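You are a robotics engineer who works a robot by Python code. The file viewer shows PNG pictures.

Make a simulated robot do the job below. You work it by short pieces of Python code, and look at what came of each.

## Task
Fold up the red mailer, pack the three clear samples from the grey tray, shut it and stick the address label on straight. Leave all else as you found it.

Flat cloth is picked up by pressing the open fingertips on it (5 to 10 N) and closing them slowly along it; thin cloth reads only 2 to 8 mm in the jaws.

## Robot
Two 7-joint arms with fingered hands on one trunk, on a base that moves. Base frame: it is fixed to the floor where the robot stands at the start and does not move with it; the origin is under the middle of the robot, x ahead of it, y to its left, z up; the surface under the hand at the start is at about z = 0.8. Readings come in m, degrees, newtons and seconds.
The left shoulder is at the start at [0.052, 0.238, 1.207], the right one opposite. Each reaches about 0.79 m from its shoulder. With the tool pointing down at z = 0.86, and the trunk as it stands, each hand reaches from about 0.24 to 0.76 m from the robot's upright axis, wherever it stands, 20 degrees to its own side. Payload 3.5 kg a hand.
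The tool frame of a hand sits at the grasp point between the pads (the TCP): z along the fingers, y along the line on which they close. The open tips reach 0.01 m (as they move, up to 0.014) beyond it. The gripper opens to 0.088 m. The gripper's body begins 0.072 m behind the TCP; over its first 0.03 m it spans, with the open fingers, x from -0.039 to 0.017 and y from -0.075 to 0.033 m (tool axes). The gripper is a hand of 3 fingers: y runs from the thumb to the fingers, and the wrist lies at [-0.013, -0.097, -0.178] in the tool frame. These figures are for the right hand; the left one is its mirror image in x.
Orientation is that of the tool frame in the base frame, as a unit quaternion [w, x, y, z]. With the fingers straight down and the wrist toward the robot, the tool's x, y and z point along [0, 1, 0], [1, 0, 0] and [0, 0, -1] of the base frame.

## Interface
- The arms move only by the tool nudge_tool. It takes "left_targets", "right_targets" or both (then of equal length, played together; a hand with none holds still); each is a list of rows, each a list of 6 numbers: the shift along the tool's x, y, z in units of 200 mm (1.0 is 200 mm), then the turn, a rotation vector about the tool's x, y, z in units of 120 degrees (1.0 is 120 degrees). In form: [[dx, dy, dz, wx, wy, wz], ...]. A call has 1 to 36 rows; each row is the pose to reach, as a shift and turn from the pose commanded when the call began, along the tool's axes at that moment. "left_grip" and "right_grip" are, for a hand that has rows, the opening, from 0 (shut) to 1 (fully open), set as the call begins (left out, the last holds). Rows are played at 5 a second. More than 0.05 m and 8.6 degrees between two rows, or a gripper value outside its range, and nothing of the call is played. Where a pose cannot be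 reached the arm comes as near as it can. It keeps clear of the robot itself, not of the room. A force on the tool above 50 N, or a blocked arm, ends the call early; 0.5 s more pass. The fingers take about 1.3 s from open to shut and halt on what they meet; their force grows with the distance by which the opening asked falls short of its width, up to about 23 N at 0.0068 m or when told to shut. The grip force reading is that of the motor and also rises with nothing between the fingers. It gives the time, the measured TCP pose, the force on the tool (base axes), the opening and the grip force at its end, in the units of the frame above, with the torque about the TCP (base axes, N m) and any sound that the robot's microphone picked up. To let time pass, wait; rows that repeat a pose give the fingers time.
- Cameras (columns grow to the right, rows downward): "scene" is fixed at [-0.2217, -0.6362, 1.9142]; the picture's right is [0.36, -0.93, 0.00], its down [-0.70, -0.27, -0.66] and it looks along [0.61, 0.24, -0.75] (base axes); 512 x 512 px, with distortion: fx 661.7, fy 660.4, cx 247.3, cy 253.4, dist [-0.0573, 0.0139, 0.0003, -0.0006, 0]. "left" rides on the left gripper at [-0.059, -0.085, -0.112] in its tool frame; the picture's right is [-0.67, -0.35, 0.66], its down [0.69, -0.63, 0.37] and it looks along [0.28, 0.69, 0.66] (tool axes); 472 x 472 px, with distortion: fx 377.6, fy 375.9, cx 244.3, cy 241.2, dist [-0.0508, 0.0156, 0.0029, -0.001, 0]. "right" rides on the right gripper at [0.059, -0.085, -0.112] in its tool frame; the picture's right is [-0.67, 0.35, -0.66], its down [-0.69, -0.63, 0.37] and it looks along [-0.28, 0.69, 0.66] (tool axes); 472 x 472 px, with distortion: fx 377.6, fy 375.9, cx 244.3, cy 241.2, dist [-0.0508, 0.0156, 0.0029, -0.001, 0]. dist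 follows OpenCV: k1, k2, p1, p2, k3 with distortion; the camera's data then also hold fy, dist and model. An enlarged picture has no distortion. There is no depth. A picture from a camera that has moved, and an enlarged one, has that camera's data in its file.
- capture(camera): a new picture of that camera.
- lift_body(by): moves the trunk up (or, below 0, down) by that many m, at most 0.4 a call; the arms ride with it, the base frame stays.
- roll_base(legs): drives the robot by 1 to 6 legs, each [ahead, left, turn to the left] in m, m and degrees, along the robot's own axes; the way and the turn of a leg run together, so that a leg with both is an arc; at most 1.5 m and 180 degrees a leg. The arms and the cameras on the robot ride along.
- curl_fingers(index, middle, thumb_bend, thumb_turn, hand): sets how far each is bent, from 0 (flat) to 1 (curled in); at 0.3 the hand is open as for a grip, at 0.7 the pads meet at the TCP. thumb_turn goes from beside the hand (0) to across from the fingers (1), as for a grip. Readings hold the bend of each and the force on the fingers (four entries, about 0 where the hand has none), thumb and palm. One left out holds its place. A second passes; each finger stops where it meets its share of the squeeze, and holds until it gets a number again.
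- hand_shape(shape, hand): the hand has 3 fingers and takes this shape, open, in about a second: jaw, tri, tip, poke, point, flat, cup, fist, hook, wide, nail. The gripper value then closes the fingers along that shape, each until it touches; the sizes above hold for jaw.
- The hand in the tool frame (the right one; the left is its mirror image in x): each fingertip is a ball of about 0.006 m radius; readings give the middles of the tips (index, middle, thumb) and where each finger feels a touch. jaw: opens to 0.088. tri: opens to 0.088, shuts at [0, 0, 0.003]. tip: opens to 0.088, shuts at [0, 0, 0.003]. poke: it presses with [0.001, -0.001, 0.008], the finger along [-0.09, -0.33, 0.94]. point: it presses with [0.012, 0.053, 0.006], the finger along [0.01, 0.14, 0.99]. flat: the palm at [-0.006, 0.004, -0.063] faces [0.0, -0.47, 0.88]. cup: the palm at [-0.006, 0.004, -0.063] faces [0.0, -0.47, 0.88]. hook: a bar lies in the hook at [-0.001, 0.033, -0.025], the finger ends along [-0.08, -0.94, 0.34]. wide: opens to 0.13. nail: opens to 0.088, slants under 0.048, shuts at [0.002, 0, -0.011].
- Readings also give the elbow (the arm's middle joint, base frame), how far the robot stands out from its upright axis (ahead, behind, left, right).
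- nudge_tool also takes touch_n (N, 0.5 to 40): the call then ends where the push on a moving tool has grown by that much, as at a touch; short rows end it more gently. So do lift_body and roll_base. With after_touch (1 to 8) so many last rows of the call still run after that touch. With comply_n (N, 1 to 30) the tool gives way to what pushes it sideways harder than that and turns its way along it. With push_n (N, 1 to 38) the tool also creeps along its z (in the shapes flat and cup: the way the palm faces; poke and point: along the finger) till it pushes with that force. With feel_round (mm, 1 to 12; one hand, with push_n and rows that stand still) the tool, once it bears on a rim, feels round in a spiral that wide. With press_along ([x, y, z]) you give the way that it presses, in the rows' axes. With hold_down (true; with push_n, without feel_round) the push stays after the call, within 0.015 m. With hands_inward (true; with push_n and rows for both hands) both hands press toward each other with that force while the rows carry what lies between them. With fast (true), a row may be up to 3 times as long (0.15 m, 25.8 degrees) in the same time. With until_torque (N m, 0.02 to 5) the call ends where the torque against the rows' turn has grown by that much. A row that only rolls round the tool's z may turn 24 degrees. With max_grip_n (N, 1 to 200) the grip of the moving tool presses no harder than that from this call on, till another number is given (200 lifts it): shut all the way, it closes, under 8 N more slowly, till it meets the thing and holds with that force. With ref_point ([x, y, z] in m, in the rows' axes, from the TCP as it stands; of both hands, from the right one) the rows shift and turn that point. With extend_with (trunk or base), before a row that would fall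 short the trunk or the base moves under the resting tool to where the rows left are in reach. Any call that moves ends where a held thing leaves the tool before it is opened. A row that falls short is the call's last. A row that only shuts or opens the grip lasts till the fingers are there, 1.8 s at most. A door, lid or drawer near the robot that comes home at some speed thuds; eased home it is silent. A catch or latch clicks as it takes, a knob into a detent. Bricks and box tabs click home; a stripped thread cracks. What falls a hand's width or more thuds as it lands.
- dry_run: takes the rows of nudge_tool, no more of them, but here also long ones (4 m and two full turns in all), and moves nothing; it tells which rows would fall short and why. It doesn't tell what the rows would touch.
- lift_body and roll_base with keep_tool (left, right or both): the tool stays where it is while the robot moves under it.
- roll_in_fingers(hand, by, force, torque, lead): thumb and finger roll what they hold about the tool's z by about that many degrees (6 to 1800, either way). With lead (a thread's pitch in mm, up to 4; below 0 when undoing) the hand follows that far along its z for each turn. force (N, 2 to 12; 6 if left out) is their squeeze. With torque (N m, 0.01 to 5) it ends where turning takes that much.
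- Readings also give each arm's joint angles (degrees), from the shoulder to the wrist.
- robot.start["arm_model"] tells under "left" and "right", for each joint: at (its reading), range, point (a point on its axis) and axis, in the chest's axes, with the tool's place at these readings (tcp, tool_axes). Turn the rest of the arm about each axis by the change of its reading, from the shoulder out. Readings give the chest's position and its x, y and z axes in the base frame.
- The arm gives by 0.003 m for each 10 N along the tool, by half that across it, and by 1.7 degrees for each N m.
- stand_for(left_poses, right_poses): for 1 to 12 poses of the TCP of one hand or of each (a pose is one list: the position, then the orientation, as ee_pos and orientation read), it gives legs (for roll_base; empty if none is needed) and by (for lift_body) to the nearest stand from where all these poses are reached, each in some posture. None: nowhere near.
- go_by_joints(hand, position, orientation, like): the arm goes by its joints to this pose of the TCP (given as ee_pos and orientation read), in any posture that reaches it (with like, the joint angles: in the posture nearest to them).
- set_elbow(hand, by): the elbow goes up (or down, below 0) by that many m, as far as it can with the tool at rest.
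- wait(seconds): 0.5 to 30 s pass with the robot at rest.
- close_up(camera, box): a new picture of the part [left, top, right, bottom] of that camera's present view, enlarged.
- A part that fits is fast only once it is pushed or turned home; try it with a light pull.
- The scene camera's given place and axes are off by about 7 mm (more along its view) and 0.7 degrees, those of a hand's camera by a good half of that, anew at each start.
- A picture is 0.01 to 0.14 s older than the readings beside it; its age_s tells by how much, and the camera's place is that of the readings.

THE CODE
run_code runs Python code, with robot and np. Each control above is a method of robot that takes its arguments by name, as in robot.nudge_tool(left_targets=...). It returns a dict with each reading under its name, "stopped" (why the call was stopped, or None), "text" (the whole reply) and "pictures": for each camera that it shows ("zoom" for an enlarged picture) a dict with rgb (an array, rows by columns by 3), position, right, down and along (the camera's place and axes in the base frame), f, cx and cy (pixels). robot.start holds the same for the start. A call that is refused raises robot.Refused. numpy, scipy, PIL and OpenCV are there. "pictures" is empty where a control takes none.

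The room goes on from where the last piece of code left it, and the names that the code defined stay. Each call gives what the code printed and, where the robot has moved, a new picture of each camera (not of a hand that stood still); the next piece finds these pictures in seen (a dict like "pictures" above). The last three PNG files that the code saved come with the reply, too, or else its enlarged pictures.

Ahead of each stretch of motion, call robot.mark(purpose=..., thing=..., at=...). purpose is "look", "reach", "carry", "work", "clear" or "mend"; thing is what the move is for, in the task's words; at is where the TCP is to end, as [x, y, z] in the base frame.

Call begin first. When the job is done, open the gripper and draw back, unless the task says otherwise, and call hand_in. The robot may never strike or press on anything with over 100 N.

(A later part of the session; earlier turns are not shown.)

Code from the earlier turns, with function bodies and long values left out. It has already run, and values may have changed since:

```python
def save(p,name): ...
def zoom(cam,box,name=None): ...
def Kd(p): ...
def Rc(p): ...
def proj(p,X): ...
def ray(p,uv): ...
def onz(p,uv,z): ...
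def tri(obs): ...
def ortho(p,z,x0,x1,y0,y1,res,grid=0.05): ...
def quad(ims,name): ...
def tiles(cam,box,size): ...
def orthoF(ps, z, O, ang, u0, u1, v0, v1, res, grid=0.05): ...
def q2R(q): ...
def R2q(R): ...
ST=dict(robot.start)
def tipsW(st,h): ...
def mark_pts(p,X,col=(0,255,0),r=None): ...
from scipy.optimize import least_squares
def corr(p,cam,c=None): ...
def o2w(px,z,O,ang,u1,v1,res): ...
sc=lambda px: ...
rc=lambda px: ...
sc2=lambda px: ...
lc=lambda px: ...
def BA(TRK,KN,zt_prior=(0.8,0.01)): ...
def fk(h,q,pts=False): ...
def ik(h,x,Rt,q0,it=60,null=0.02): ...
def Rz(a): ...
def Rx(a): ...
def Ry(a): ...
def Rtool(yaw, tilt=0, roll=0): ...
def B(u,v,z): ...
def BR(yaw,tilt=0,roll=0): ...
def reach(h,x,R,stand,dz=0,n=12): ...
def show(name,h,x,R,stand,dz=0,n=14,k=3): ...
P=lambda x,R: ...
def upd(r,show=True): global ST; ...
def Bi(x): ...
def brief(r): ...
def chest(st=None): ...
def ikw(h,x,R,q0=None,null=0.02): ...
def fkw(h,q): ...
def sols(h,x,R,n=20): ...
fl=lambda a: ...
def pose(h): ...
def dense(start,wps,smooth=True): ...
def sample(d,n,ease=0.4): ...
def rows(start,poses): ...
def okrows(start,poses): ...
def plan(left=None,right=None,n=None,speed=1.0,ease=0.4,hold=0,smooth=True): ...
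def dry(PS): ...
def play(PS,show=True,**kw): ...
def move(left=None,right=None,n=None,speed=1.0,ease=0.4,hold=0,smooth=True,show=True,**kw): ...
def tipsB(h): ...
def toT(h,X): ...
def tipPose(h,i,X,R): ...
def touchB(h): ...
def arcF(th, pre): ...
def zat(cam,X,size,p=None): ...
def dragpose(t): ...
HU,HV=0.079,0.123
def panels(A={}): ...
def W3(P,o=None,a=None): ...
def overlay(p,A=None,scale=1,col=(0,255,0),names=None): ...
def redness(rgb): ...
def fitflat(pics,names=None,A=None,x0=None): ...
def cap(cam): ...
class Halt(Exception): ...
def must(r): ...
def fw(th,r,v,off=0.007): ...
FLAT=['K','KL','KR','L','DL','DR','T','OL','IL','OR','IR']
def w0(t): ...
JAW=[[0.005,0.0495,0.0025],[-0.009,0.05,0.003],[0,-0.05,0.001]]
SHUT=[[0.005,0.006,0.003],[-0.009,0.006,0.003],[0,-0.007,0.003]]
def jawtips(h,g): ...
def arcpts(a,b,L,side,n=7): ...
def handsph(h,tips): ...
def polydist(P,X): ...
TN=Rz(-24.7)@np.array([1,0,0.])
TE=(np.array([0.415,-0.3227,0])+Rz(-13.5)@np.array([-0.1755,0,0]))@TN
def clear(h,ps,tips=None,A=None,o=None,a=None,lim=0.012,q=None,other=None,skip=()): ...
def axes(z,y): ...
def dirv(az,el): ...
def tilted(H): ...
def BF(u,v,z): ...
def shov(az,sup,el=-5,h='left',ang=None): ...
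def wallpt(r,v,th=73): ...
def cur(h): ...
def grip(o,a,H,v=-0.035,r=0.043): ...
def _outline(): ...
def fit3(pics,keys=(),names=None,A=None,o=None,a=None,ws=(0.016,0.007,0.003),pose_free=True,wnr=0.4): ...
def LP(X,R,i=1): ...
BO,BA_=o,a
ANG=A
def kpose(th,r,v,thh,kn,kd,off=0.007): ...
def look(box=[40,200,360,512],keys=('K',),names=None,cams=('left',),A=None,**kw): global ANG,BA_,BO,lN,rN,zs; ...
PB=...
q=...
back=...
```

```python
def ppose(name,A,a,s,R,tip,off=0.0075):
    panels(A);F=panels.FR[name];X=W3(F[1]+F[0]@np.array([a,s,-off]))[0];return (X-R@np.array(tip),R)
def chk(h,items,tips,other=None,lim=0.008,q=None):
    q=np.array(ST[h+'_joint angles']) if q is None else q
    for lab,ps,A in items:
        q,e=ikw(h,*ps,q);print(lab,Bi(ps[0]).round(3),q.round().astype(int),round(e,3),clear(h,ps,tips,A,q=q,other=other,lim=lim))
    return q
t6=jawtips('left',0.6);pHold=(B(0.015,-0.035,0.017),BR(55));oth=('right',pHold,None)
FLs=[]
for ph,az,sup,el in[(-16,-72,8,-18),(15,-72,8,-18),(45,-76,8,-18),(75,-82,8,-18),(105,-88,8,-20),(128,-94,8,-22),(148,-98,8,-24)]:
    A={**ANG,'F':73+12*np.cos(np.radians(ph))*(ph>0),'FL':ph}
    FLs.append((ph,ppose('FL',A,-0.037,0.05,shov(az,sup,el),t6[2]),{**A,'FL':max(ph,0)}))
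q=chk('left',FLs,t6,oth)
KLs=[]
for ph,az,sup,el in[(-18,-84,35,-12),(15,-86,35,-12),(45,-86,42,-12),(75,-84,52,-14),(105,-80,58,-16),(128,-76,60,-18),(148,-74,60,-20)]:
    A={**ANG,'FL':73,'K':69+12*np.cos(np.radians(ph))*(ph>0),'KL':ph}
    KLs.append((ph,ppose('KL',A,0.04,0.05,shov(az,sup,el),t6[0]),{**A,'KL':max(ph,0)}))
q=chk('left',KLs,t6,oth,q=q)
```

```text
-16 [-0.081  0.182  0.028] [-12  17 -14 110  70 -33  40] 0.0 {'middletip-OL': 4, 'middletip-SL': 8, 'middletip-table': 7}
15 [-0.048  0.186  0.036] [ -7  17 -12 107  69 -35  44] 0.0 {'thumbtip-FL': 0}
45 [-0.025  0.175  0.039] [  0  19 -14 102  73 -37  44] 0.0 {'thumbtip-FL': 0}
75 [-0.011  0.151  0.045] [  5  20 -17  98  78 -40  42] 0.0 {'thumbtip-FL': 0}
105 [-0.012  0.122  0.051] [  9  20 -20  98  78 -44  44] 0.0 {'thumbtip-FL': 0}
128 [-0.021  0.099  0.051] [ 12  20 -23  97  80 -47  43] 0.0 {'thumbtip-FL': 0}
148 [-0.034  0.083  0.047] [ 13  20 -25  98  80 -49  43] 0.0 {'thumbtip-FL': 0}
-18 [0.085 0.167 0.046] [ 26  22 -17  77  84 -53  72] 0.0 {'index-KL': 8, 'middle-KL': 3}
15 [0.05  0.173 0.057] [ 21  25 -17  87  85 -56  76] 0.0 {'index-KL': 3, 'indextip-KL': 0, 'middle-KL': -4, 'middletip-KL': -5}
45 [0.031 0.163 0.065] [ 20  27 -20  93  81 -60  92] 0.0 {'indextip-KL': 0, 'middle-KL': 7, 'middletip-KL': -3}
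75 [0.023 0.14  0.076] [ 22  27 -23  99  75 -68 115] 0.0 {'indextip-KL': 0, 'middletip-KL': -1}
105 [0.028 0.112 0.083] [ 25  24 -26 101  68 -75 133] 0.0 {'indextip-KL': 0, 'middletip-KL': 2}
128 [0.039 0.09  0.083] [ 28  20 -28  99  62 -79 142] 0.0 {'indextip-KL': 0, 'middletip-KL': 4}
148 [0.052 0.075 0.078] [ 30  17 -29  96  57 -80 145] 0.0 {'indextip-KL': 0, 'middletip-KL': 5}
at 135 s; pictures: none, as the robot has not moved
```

```python
FLs=[]
for ph,az,sup,el in[(-17,-72,2,-18),(15,-72,4,-18),(45,-76,6,-18),(75,-82,8,-18),(105,-88,8,-20),(128,-94,8,-22),(148,-98,8,-24)]:
    A={**ANG,'F':73+12*np.cos(np.radians(ph))*(ph>0),'FL':ph}
    FLs.append((ph,ppose('FL',A,-0.04,0.05,shov(az,sup,el),t6[2]),{**A,'FL':max(ph,0)}))
p,R=pose('left');pr,Rr=pose('right')
robot.mark(purpose='reach',thing='red mailer (front left ear)',at=fl(FLs[0][1][0]))
r=must(move(left=[(p+Rz(BA_)@np.array([0,0.035,-0.002]),R)],right=[(pr+[0,0,0.024],Rr)],n=3,show=False,left_grip=0.6))
wl=[(B(0.10,0.225,0.16),shov(-78,12,-3)),(B(0.0,0.235,0.10),shov(-74,6,-12)),(B(-0.078,0.228,0.048),FLs[0][1][1]),FLs[0][1]]
wr=[(B(0.018,-0.12,0.035),BR(60,5)),(B(0.015,-0.045,0.028),BR(55)),pHold]
PS=plan(left=wl,right=wr,speed=0.6,hold=1)
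for a_,b_ in zip(PS['left'][::2],PS['right'][::2]): print(clear('left',a_,t6,lim=0.008),clear('right',b_,lim=0.008))
dry(PS);r=must(play(PS))
robot.mark(purpose='work',thing='red mailer (hold the base down)',at=fl(pHold[0]))
r=must(move(right=[cur('right')],n=6,push_n=20,hold_down=True))
print(ST['left_fingertips'],t6,tipsB('left').round(4))
look(keys=('K','F'),A={})
```

```text
{'indextip-DL': 4, 'middletip-DL': 6} {}
{} {}
{} {}
{} {}
{} {}
{} {}
{} {}
{} {}
{} {'indextip-base': 8, 'middletip-base': 7}
dry: every row is in reach
left fingertips at the last pose, as now bent (base frame): [[0.353, -0.061, 0.838], [0.354, -0.056, 0.825], [0.289, -0.048, 0.836]]
right fingertips at the last pose, as now bent (base frame): [[0.295, -0.289, 0.819], [0.31, -0.295, 0.817], [0.308, -0.289, 0.819]]
t 140.8 stopped: None
  left box [-0.0813  0.1826  0.0346] F [-0.2 -0.2  0.6] op 0.0529 ff [0.1, 0.0, 0.1, 0.0, 0.1, 0.0] q [-14, 15, -11, 110, 80, -35, 26]
  right box [ 0.0142 -0.0387  0.0179] F [-0.1  0.2 -0.2] op 0.0 ff [0.1, 0.0, 0.0, 0.0, 0.0, 0.1] q [50, 49, -67, 101, 66, -48, 27]
  | left joints allow a turn about the tool's z of: [0.0, -90.0]
  | right joints allow a turn about the tool's z of: [130.0, -240.0]
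  err left 0.0023 0.2 rows 17
  err right 0.0039 0.4 rows 17
t 142.2 stopped: None
  left box [-0.0832  0.1831  0.0349] F [0.3 0.1 0. ] op 0.0529 ff [0.0, 0.0, 0.0, 0.1, 0.1, 0.0] q [-14, 15, -11, 110, 80, -34, 26]
  right box [ 0.0142 -0.0364  0.01  ] F [-1.6 -0.9 19.9] op 0.0 ff [0.0, 0.0, 0.0, 0.0, 0.0, 0.0] q [50, 48, -67, 99, 65, -46, 25]
  | left_mean force: [0.35, 0.04, -0.34]
  | right_mean force: [-0.76, -0.28, 12.83]
  | right joints allow a turn about the tool's z of: [130.0, -240.0]
  err right 0.0082 0.5 rows 6
[[-0.0049, 0.0314, 0.0033], [0.0095, 0.032, 0.0032], [0.0004, -0.0327, 0.0034]] [[-0.005       0.0321      0.00745528]
 [ 0.009       0.0324      0.00775528]
 [-0.         -0.0328      0.00465317]] [[-0.0518  0.1887  0.0374]
 [-0.0532  0.193   0.0237]
 [-0.1132  0.1698  0.0346]]
fit d [0.0004 0.     0.    ] ang -28.52 {'K': np.float64(69.1), 'F': np.float64(72.1)} -186.8
edge 0.0443
at 142 s; pictures: scene, right, left, o1.png, o2.png
```

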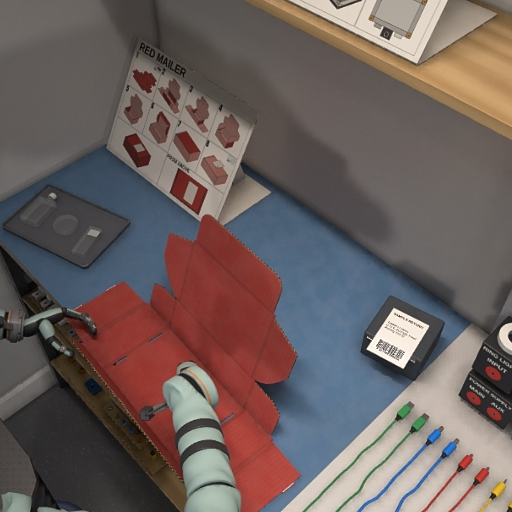

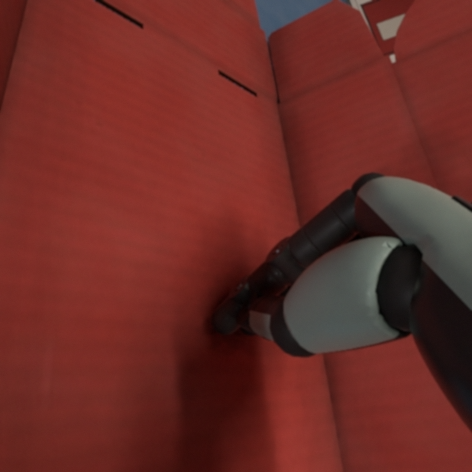

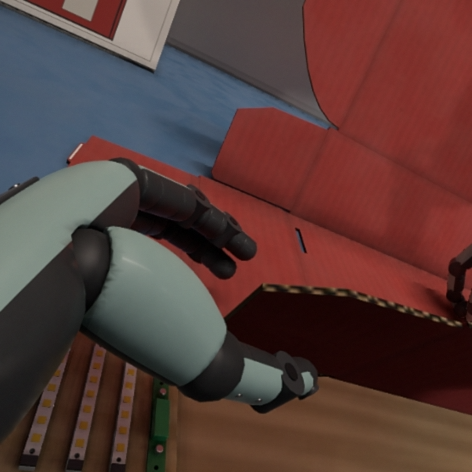

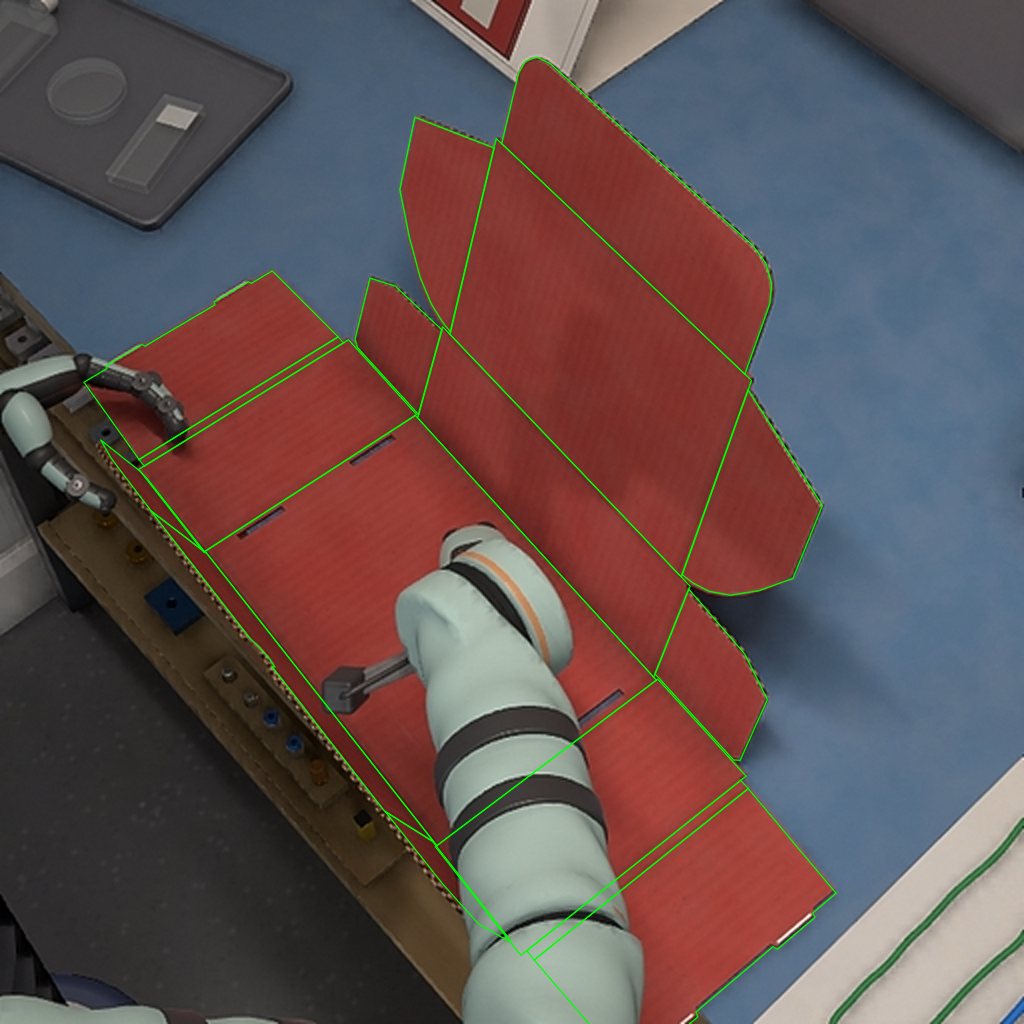

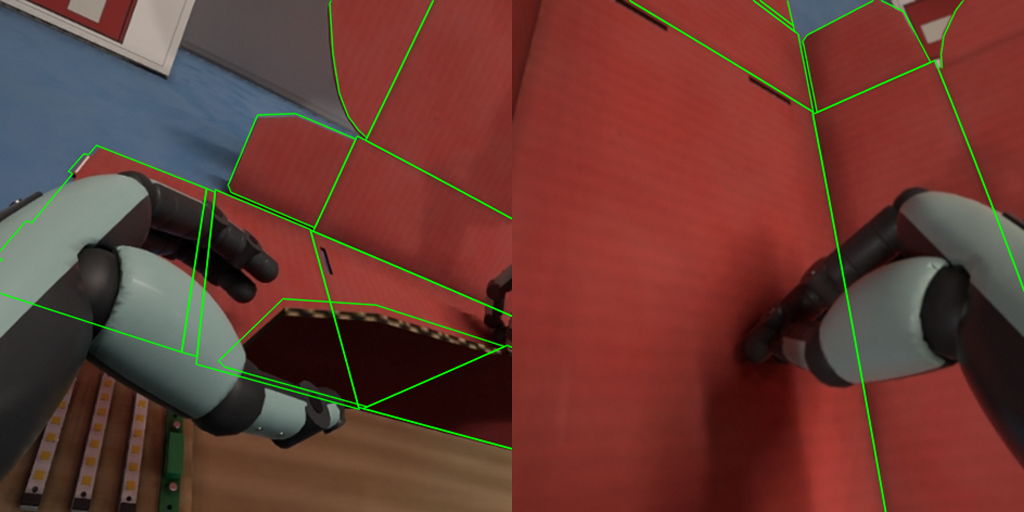

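```python
def jawtips(h,g):
    t=np.array(SHUT)+(np.array(JAW)-np.array(SHUT))*g
    if h=='left': t[:,0]*=-1
    return t
t6=np.array(ST['left_fingertips'])
def earF(h,ph,az,sup,el,tips,r=0.04,s=0.05,wall=72):
    n='FL' if h=='left' else 'FR';sg=1 if h=='left' else -1
    A={**ANG,'F':wall+12*np.cos(np.radians(ph))*(ph>0)*(wall<80),n:ph}
    return (ph,ppose(n,A,-r*sg,s,shov(az*sg,sup,el,h),tips[2]),{**A,n:max(ph,0)})
FLp=[(15,-72,4,-18),(45,-76,6,-18),(75,-82,8,-18),(105,-88,8,-20),(128,-94,8,-22),(148,-98,8,-24)]
FLs=[earF('left',*w,t6) for w in FLp]
robot.mark(purpose='work',thing='red mailer (fold the front left ear in)',at=fl(FLs[-1][1][0]))
r=must(move(left=[w[1] for w in FLs[:3]],speed=0.4,hold=1))
i1=cap('left');i2=cap('right');i3=zoom('scene',[50,290,200,440])
if ST['left_finger forces'][4]>0.4:
    r=must(move(left=[w[1] for w in FLs[3:]],speed=0.4,hold=2))
quad([i1,i3,cap('left'),zoom('scene',[50,290,200,440])],'o1.png')
```

```text
t 144.5 stopped: None
  left box [-0.0121  0.1489  0.0503] F [-0.4  0.3 -0.6] op 0.0521 ff [0.0, 0.1, 0.0, 0.1, 1.3, 0.0] q [4, 15, -12, 100, 77, -45, 42]
  right box [ 0.0139 -0.0364  0.01  ] F [-1.8 -2.1 20.5] op 0.0 ff [0.1, 0.1, 0.0, 0.0, 0.1, 0.0] q [50, 48, -67, 99, 65, -46, 25]
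  | left_touch: [-, -, [-0.0039, -0.0367, 0.0088]]
  | left joints allow a turn about the tool's z of: [250.0, -140.0]
  err left 0.0018 0.3 rows 7
t 146.6 stopped: None
  left box [-0.0355  0.081   0.0488] F [0.5 0.3 0.6] op 0.0528 ff [0.0, 0.0, 0.0, 0.0, 0.8, 0.0] q [11, 16, -21, 99, 79, -55, 42]
  right box [ 0.0139 -0.0364  0.01  ] F [-2.7 -1.  19.9] op 0.0 ff [0.1, 0.1, 0.1, 0.2, 0.0, 0.1] q [50, 48, -67, 99, 65, -46, 25]
  | left_mean force: [0.68, 0.41, 0.31]
  | left_touch: [-, -, [0.0044, -0.0359, 0.0089]]
  | right_mean force: [-3.03, -0.2, 20.01]
  | left joints allow a turn about the tool's z of: [130.0, -140.0]
  err left 0.0016 0.1 rows 9
at 147 s; pictures: scene, left, o1.png
```

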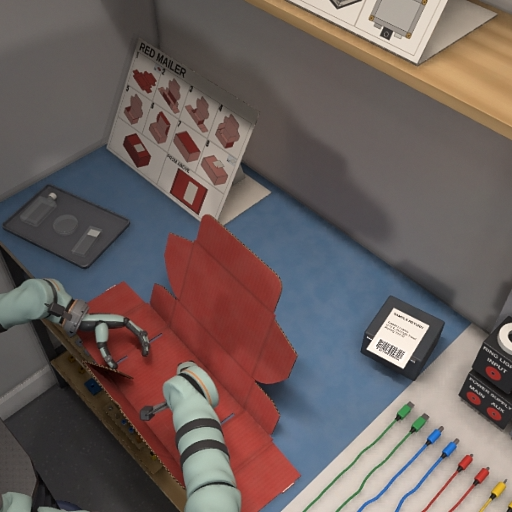

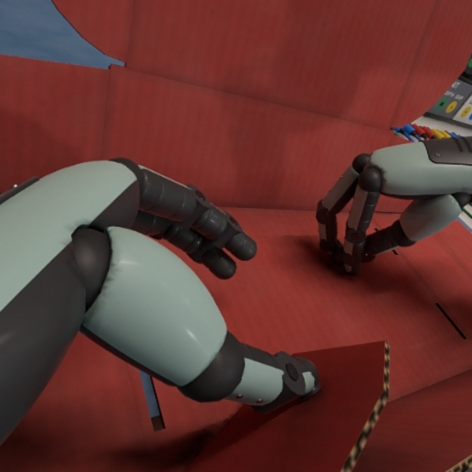

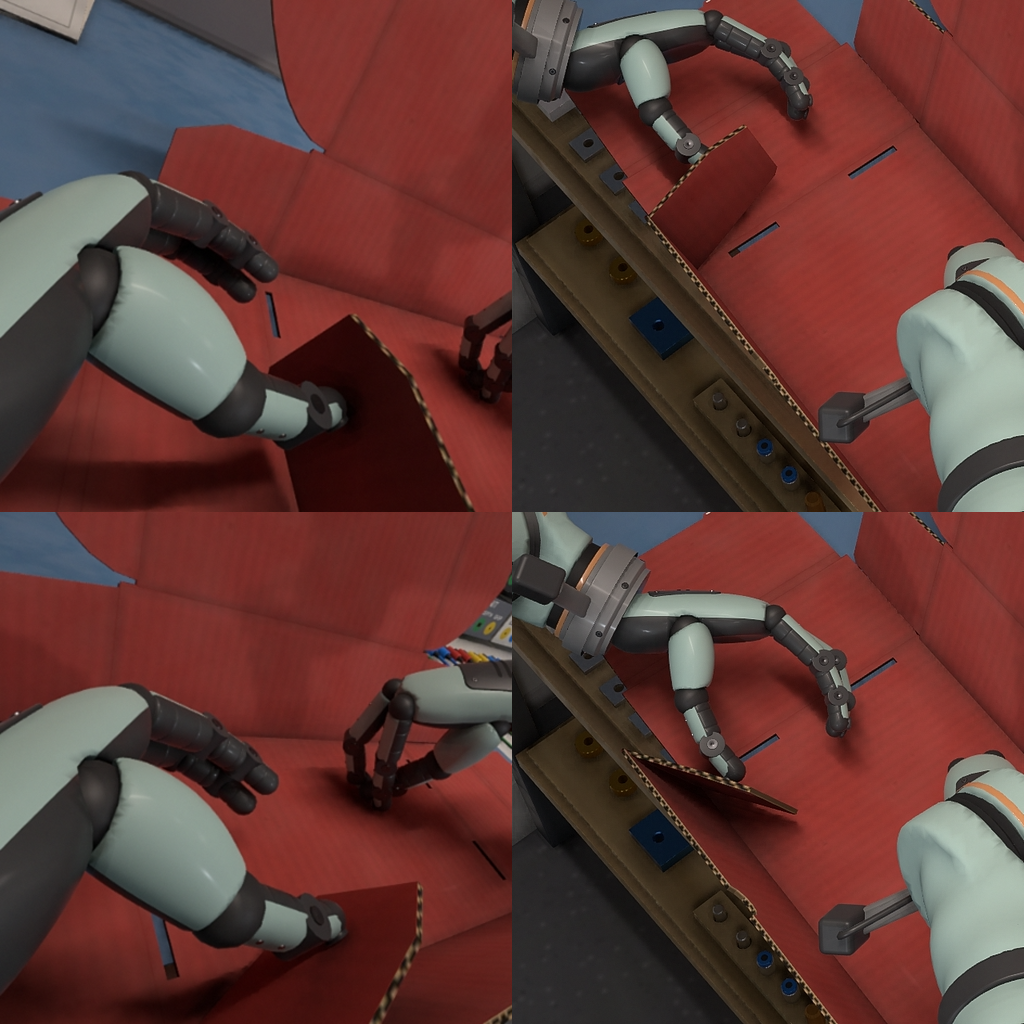

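```python
zE=corr(zoom('scene',[50,290,200,440]),'scene');lE=cap('left')
def fitpts(obs,keys,A=None,pose_free=False):
    # obs: (pic, panel, local (a,s), uv)
    A=dict(ANG if A is None else A)
    def un(x):
        o=BO+np.r_[x[-3:-1],0]*pose_free;return o,BA_+x[-1]*pose_free*100,{**A,**{k:x[i] for i,k in enumerate(keys)}}
    def res(x):
        o,a,AA=un(x);panels(AA);r=[]
        for p,n,l,uv in obs:
            F=panels.FR[n];X=W3(F[1]+F[0]@np.array([l[0],l[1],0]),o,a)[0];r+=list((proj(p,X)[0]-uv)*np.linalg.norm(X-p['position'])/p['f']*1000)
        return np.r_[r,x[-3:]*20]
    s=least_squares(res,np.r_[[A.get(k,0.) for k in keys],0,0,0],x_scale=[1]*len(keys)+[0.001]*3)
    o,a,AA=un(s.x);print({k:round(float(AA[k]),1) for k in keys},'res mm',s.fun[:-3].round(1),(Rz(BA_).T@(o-BO)).round(4),round(a,2));return o,a,AA
o,a,A=fitpts([(zE,'FL',(-0.060,0.0745),(797-512,811-512)),(zE,'FL',(-0.076,0),(627-512,752-512)),(lE,'FL',(-0.060,0.0745),(388,342)),(lE,'FL',(-0.0725,0.05),(387,393))],['F','FL'],{**ANG,'FL':145,'F':68})
quad([overlay(zE,A,names=['F','FL']),overlay(lE,A,names=['F','FL'])],'o1.png')
```

```text
{'F': 71.7, 'FL': 156.7} res mm [-23.6  -9.3   4.7  -7.4   0.2   0.2  -0.8  -4.8] [0. 0. 0.] -28.52
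at 147 s; pictures: o1.png
```

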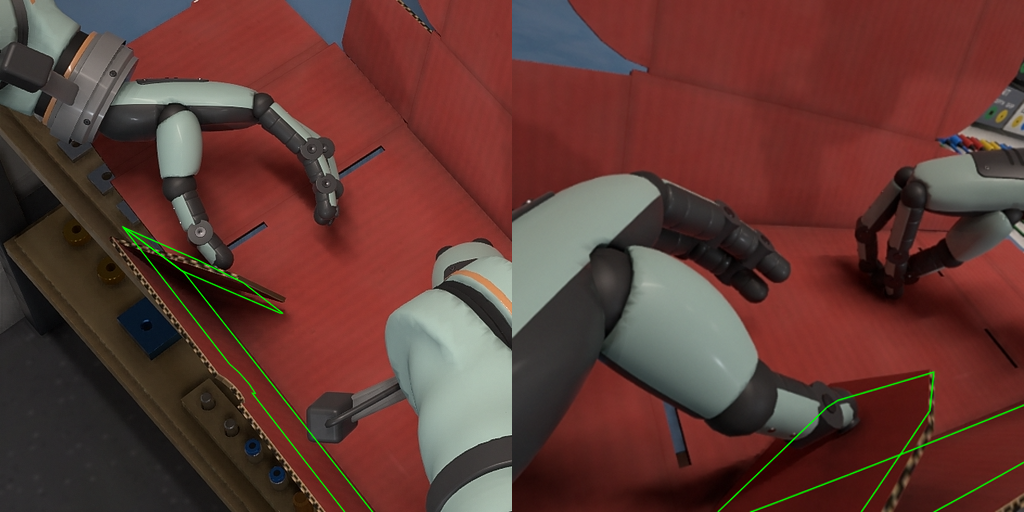

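```python
o,a,A=fitpts([(zE,'FL',(-0.007,0.0745),(797-512,811-512)),(zE,'FL',(-0.076,0),(627-512,752-512)),(lE,'FL',(-0.007,0.0745),(388,342)),(lE,'FL',(-0.060,0.0745),(387,393))],['F','FL'],{**ANG,'FL':145,'F':68})
quad([overlay(zE,A,names=['F','FL']),overlay(lE,A,names=['F','FL'])],'o1.png')
```

```text
{'F': 57.3, 'FL': 153.8} res mm [ -5.4   3.7  -9.3   7.1 -37.9  10.6  10.   -6.2] [0. 0. 0.] -28.52
at 147 s; pictures: o1.png
```

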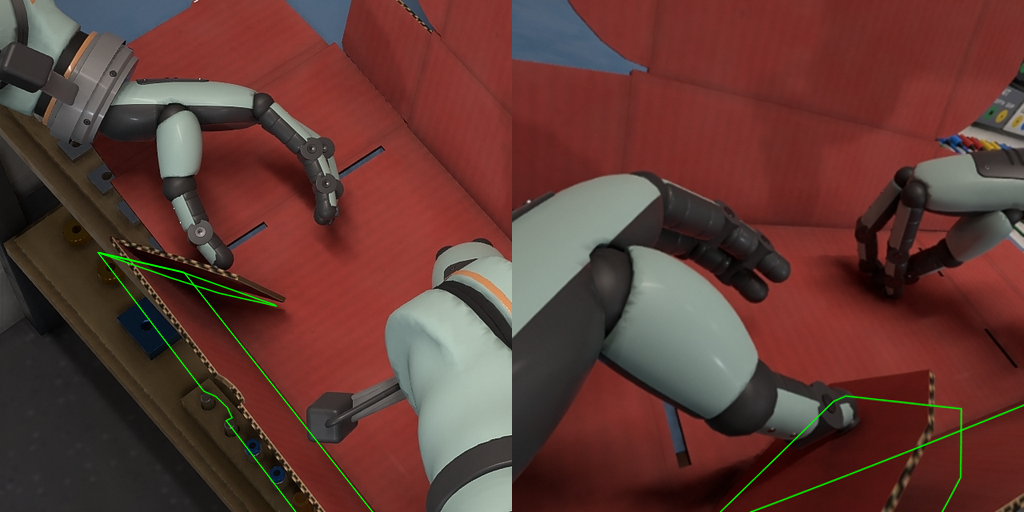

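```python
def earK(h,ph,az,sup,el,tips,r=0.043,s=0.05,wall=69):
    n='KL' if h=='left' else 'KR';sg=1 if h=='left' else -1
    A={**ANG,'K':wall+12*np.cos(np.radians(ph))*(ph>0)*(wall<80),n:ph}
    return (ph,ppose(n,A,r*sg,s,shov(az*sg,sup,el,h),tips[0]),{**A,n:max(ph,0)})
ANG['FL']=84
KLp=[(-22,-84,35,-12),(15,-86,35,-12),(45,-86,42,-12),(75,-84,52,-14),(105,-80,58,-16),(128,-76,60,-18),(150,-74,60,-20)]
KLs=[earK('left',*w,t6) for w in KLp]
back=[earF('left',*w,t6)[1] for w in[(120,-92,8,-21),(90,-86,10,-19),(66,-84,14,-17)]]
k0=KLs[0][1]
wp=back+[(B(0.02,0.215,0.055),shov(-84,26,-14)),(k0[0]+Rz(BA_)@np.array([-0.002,0.045,0.002]),k0[1]),k0]
PS=plan(left=wp,speed=0.6,hold=1)
for ps in PS['left'][5::1]: print(Bi(ps[0]).round(3),clear('left',ps,t6,lim=0.006))
dry(PS)
robot.mark(purpose='reach',thing='red mailer (back left ear)',at=fl(k0[0]))
r=must(play(PS))
look(keys=('F','FL','K'),cams=('right',),pose_free=False)
```

```text
[-0.01   0.176  0.047] {}
[0.006 0.202 0.053] {}
[0.026 0.217 0.055] {}
[0.055 0.22  0.052] {}
[0.081 0.213 0.049] {}
[0.091 0.199 0.047] {}
[0.093 0.181 0.047] {}
[0.09  0.161 0.046] {}
[0.09  0.161 0.046] {}
dry: every row is in reach
left fingertips at the last pose, as now bent (base frame): [[0.491, -0.162, 0.832], [0.485, -0.156, 0.821], [0.436, -0.146, 0.864]]
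t 150.2 stopped: None
  left box [0.0903 0.1636 0.0479] F [1.  0.2 0.1] op 0.0527 ff [0.1, 0.0, 0.1, 0.0, 0.0, 0.0] q [26, 19, -14, 77, 82, -56, 72]
  right box [ 0.014  -0.0364  0.01  ] F [-3.2 -1.4 20.1] op 0.0 ff [0.0, 0.0, 0.1, 0.0, 0.0, 0.0] q [50, 48, -67, 99, 65, -46, 25]
  | left joints allow a turn about the tool's z of: [70.0, -90.0]
  err left 0.0029 0.2 rows 14
fit d [0. 0. 0.] ang -28.52 {'F': np.float64(65.5), 'FL': np.float64(78.5), 'K': np.float64(69.0)} -163.7
edge 0.0443
at 150 s; pictures: scene, left, o1.png, o2.png
```

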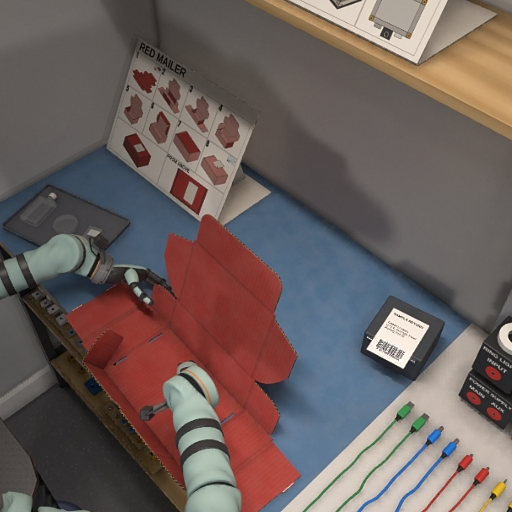

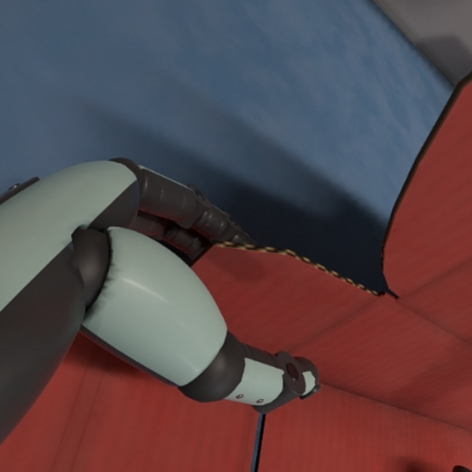

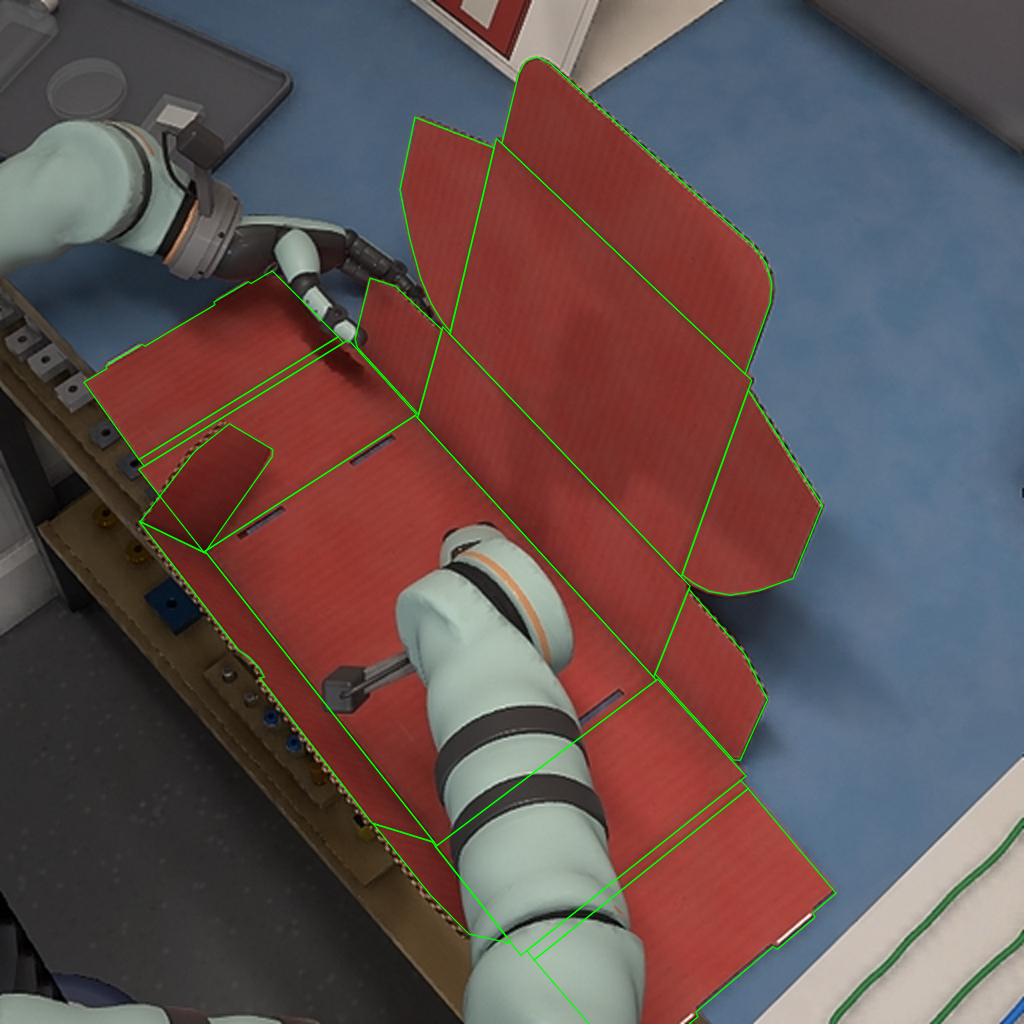

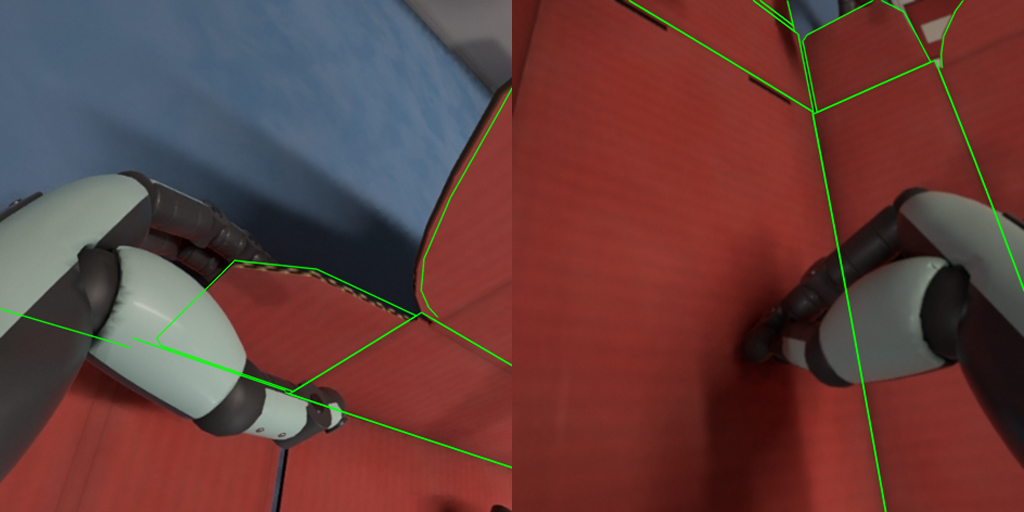

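```python
KLs=[earK('left',*w,t6,r=r_) for w,r_ in zip(KLp[1:],[0.043,0.042,0.038,0.034,0.032,0.032])]
chk('left',KLs,t6,('right',pose('right'),None))
robot.mark(purpose='work',thing='red mailer (fold the back left ear in)',at=fl(KLs[-1][1][0]))
r=must(move(left=[w[1] for w in KLs],speed=0.45,hold=2))
zE=corr(zoom('scene',[60,250,220,410]),'scene');lE=cap('left');rE=cap('right')
A={**ANG,'KL':148,'K':64}
quad([overlay(zE,A,names=['K','KL']),overlay(lE,A,names=['K','KL']),overlay(rE,A,names=['K','KL'])],'o1.png')
```

```text
15 [0.052 0.169 0.058] [ 20  22 -14  87  83 -59  76] 0.0 {'indextip-KL': 0, 'middle-KL': 2, 'middletip-KL': -5}
45 [0.032 0.159 0.066] [ 19  24 -17  93  80 -63  91] 0.0 {'indextip-KL': 0, 'middletip-KL': -3}
75 [0.023 0.136 0.073] [ 21  24 -20  99  73 -71 114] 0.0 {'indextip-KL': 0, 'middletip-KL': 0}
105 [0.027 0.108 0.076] [ 23  20 -23 100  66 -77 130] 0.0 {'indextip-KL': 0, 'middletip-KL': 3}
128 [0.037 0.086 0.074] [ 25  16 -25  99  59 -80 139] 0.0 {'indextip-KL': 0, 'middletip-KL': 4}
150 [0.05  0.07  0.069] [ 28  13 -26  95  55 -81 142] 0.0 {'indextip-KL': 0, 'middletip-KL': 6}
t 153.5 stopped: None
  left box [0.0489 0.0696 0.0666] F [0.7 0.7 0. ] op 0.0528 ff [0.6, 0.0, 0.0, 0.0, 0.0, 0.0] q [27, 12, -26, 96, 55, -81, 141]
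  right box [ 0.0141 -0.0365  0.01  ] F [-2.4 -1.6 20.2] op 0.0 ff [0.1, 0.0, 0.0, 0.0, 0.0, 0.1] q [50, 48, -68, 99, 65, -46, 25]
  | left_mean force: [0.41, 0.28, 0.19]
  | left_touch: [[-0.0073, 0.0346, 0.009], -, -]
  | right_mean force: [-2.67, 0.76, 20.46]
  | left joints allow a turn about the tool's z of: [180.0, -40.0]
  err left 0.0025 0.1 rows 16
at 154 s; pictures: scene, left, o1.png
```

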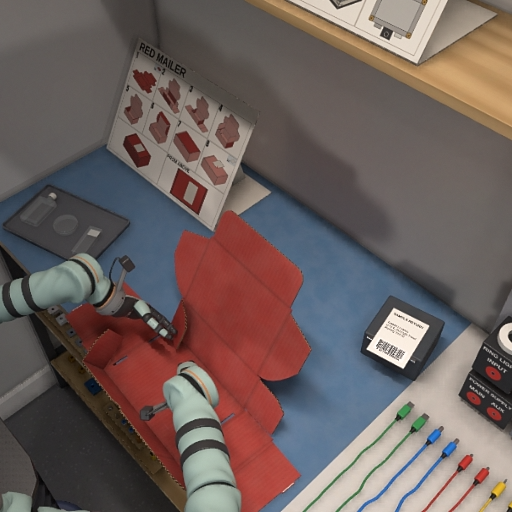

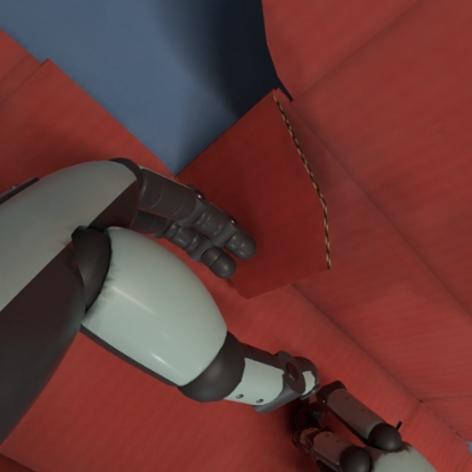

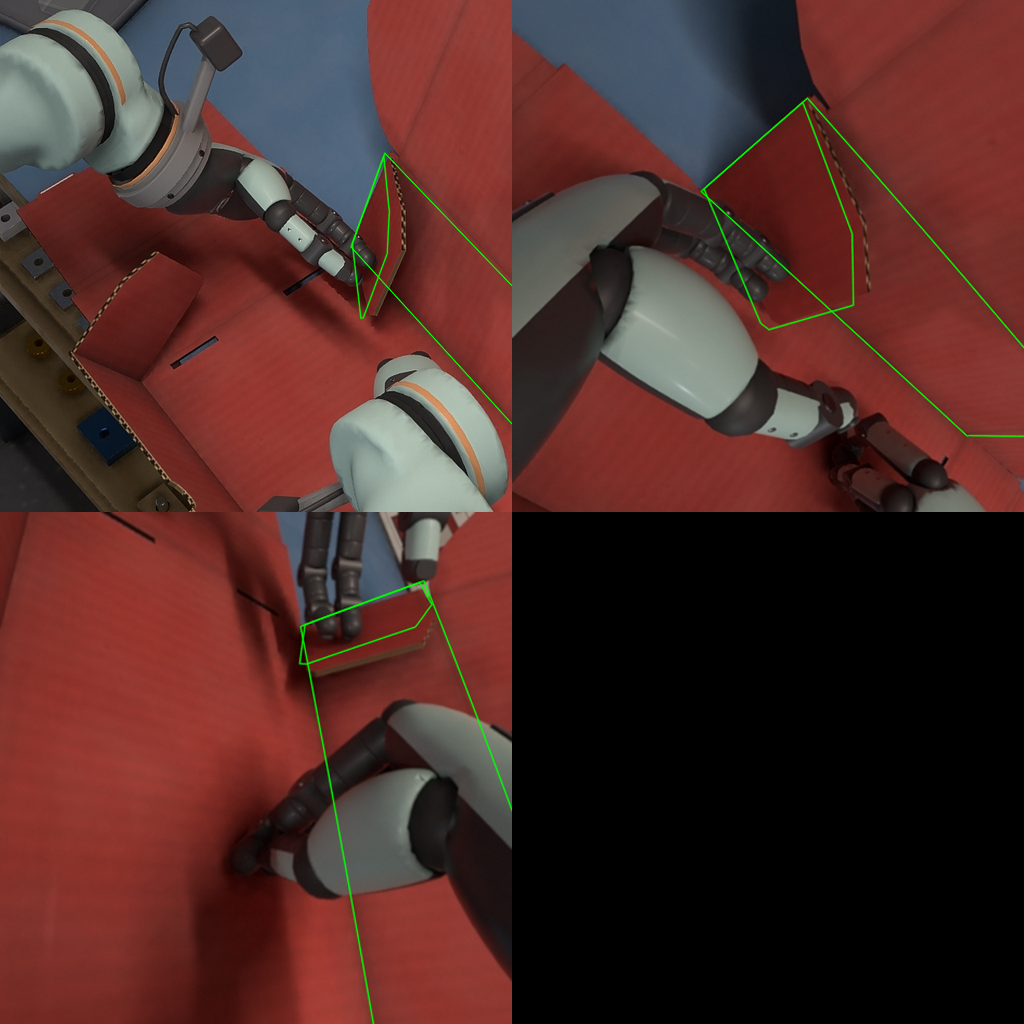

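```python
ANG.update({'KL':84,'K':63})
def uedge(v): 
    n=Rz(BA_).T@TN;return (TE-BO@TN-v*n[1])/n[0]
print([round(uedge(v),4) for v in(0.2,0.24,0.28,-0.2,-0.24)])
def spose(h,th,r,u,az,sup,el,tips,off=0.007):
    sg=1 if h=='left' else -1;t=np.radians(th);R=shov(az*sg,sup,el,h)
    X=B(u,sg*(HV+r*np.cos(t)+off*np.sin(t)),0.001+r*np.sin(t)-off*np.cos(t))
    return (th,(X-R@np.array(tips[0]),R),{**ANG,('OL' if h=='left' else 'OR'):min(max(th,0),90)})
SL=[(-3.2,0.117,-0.0695,-50,65,2),(7,0.117,-0.0685,-50,65,4),(14,0.122,-0.056,-58,58,6),(25,0.128,-0.043,-70,42,6),(42,0.132,-0.036,-82,15,2),(62,0.133,-0.03,-88,-15,-10),(78,0.134,-0.016,-90,-50,-26),(90,0.135,-0.005,-90,-82,-40)]
items=[spose('left',*w,t6) for w in SL]
s0=items[0][1]
backK=[earK('left',*w,t6,r=0.035,wall=64)[1] for w in[(120,-77,60,-17),(90,-80,60,-14),(68,-78,62,-12)]]
wp=backK+[(B(-0.01,0.215,0.075),shov(-68,64,-6)),(s0[0]+Rz(BA_)@np.array([-0.022,0.012,0.04]),s0[1]),(s0[0]+Rz(BA_)@np.array([-0.024,0.008,0.002]),s0[1])]
PS=plan(left=wp,speed=0.65,hold=1);q=np.array(ST['left_joint angles'])
for ps in PS['left'][4:]:
    q,e=ikw('left',*ps,q);print(Bi(ps[0]).round(3),clear('left',ps,t6,lim=0.006),Bi(fkw('left',q)[2][3]).round(2))
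chk('left',items,t6,('right',pose('right'),None),q=q)
dry(PS);
```

```text
[np.float64(-0.0577), np.float64(-0.0604), np.float64(-0.0631), np.float64(-0.0311), np.float64(-0.0284)]
[0.017 0.169 0.075] {} [-0.35  0.4   0.13]
[0.001 0.197 0.075] {} [-0.38  0.41  0.13]
[-0.013  0.219  0.075] {} [-0.41  0.41  0.13]
[-0.039  0.233  0.073] {} [-0.45  0.41  0.13]
[-0.071  0.241  0.068] {} [-0.49  0.4   0.13]
[-0.097  0.244  0.061] {} [-0.53  0.38  0.13]
[-0.108  0.243  0.053] {} [-0.55  0.36  0.13]
[-0.11   0.242  0.036] {} [-0.55  0.35  0.13]
[-0.11   0.239  0.016] {} [-0.55  0.35  0.13]
[-0.11   0.239  0.016] {} [-0.55  0.35  0.13]
-3.2 [-0.086  0.231  0.014] [-16  14  -7 112  64 -49 115] 0.0 {'indextip-IL': 6, 'indextip-table': 3}
7 [-0.085  0.233  0.034] [-17  15  -6 115  66 -50 117] 0.0 {'indextip-IL': 0, 'middletip-IL': 6, 'indextip-table': 6}
14 [-0.077  0.237  0.047] [-13  22  -7 112  78 -46 103] 0.0 {'indextip-IL': 0, 'middletip-IL': 6, 'index-table': 7}
25 [-0.07   0.238  0.066] [ -9  28  -8 108  96 -43  74] 0.0 {'indextip-IL': 0}
42 [-0.068  0.225  0.087] [ -6  22  -4 103 114 -51  35] 0.0 {'indextip-IL': 0}
62 [-0.059  0.196  0.103] [ -1  15   0  99 120 -63   3] 0.0 {'indextip-IL': 0}
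78 [-0.034  0.172  0.108] [ 11  13   1  90 126 -80 -24] 0.0 {'indextip-IL': 0, 'middletip-IL': 6}
90 [-0.006  0.153  0.114] [ 26  16  -2  78 132 -98 -43] 0.0 {'indextip-IL': 0, 'middletip-IL': 1}
dry: every row is in reach
left fingertips at the last pose, as now bent (base frame): [[0.344, 0.012, 0.79], [0.332, 0.009, 0.784], [0.312, 0.007, 0.846]]
at 154 s; pictures: scene
```

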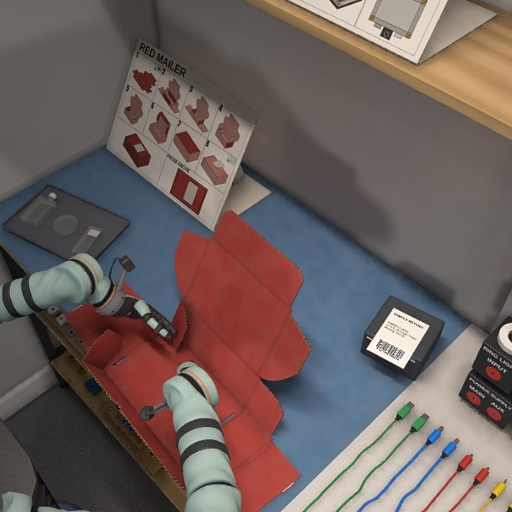

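```python
robot.mark(purpose='reach',thing='red mailer (left side wall)',at=fl(s0[0]))
r=must(play(PS))
look(keys=('F','FL','K','KL'),cams=('right','left'))
print(tipsB('left').round(4),[round(uedge(v),4) for v in(0.2,0.24)])
```

```text
t 156.5 stopped: None
  left box [-0.1101  0.24    0.0146] F [-0.1  0.8  0. ] op 0.053 ff [0.1, 0.0, 0.1, 0.0, 0.1, 0.1] q [-21, 16, -6, 116, 68, -49, 112]
  right box [ 0.0141 -0.0365  0.01  ] F [-1.  -0.4 18.4] op 0.0 ff [0.0, 0.1, 0.0, 0.1, 0.1, 0.0] q [50, 48, -67, 99, 65, -46, 25]
  | left joints allow a turn about the tool's z of: [360.0, -100.0]
  err left 0.0014 0.2 rows 14
fit d [-0.0007 -0.0005  0.    ] ang -28.4 {'F': np.float64(66.1), 'FL': np.float64(77.7), 'K': np.float64(57.1), 'KL': np.float64(77.2)} -198.5
edge 0.0435
[[-0.092   0.2485 -0.0124]
 [-0.1023  0.2404 -0.0183]
 [-0.1178  0.2311  0.0447]] [np.float64(-0.0566), np.float64(-0.0592)]
at 157 s; pictures: scene, left, o1.png, o2.png
```

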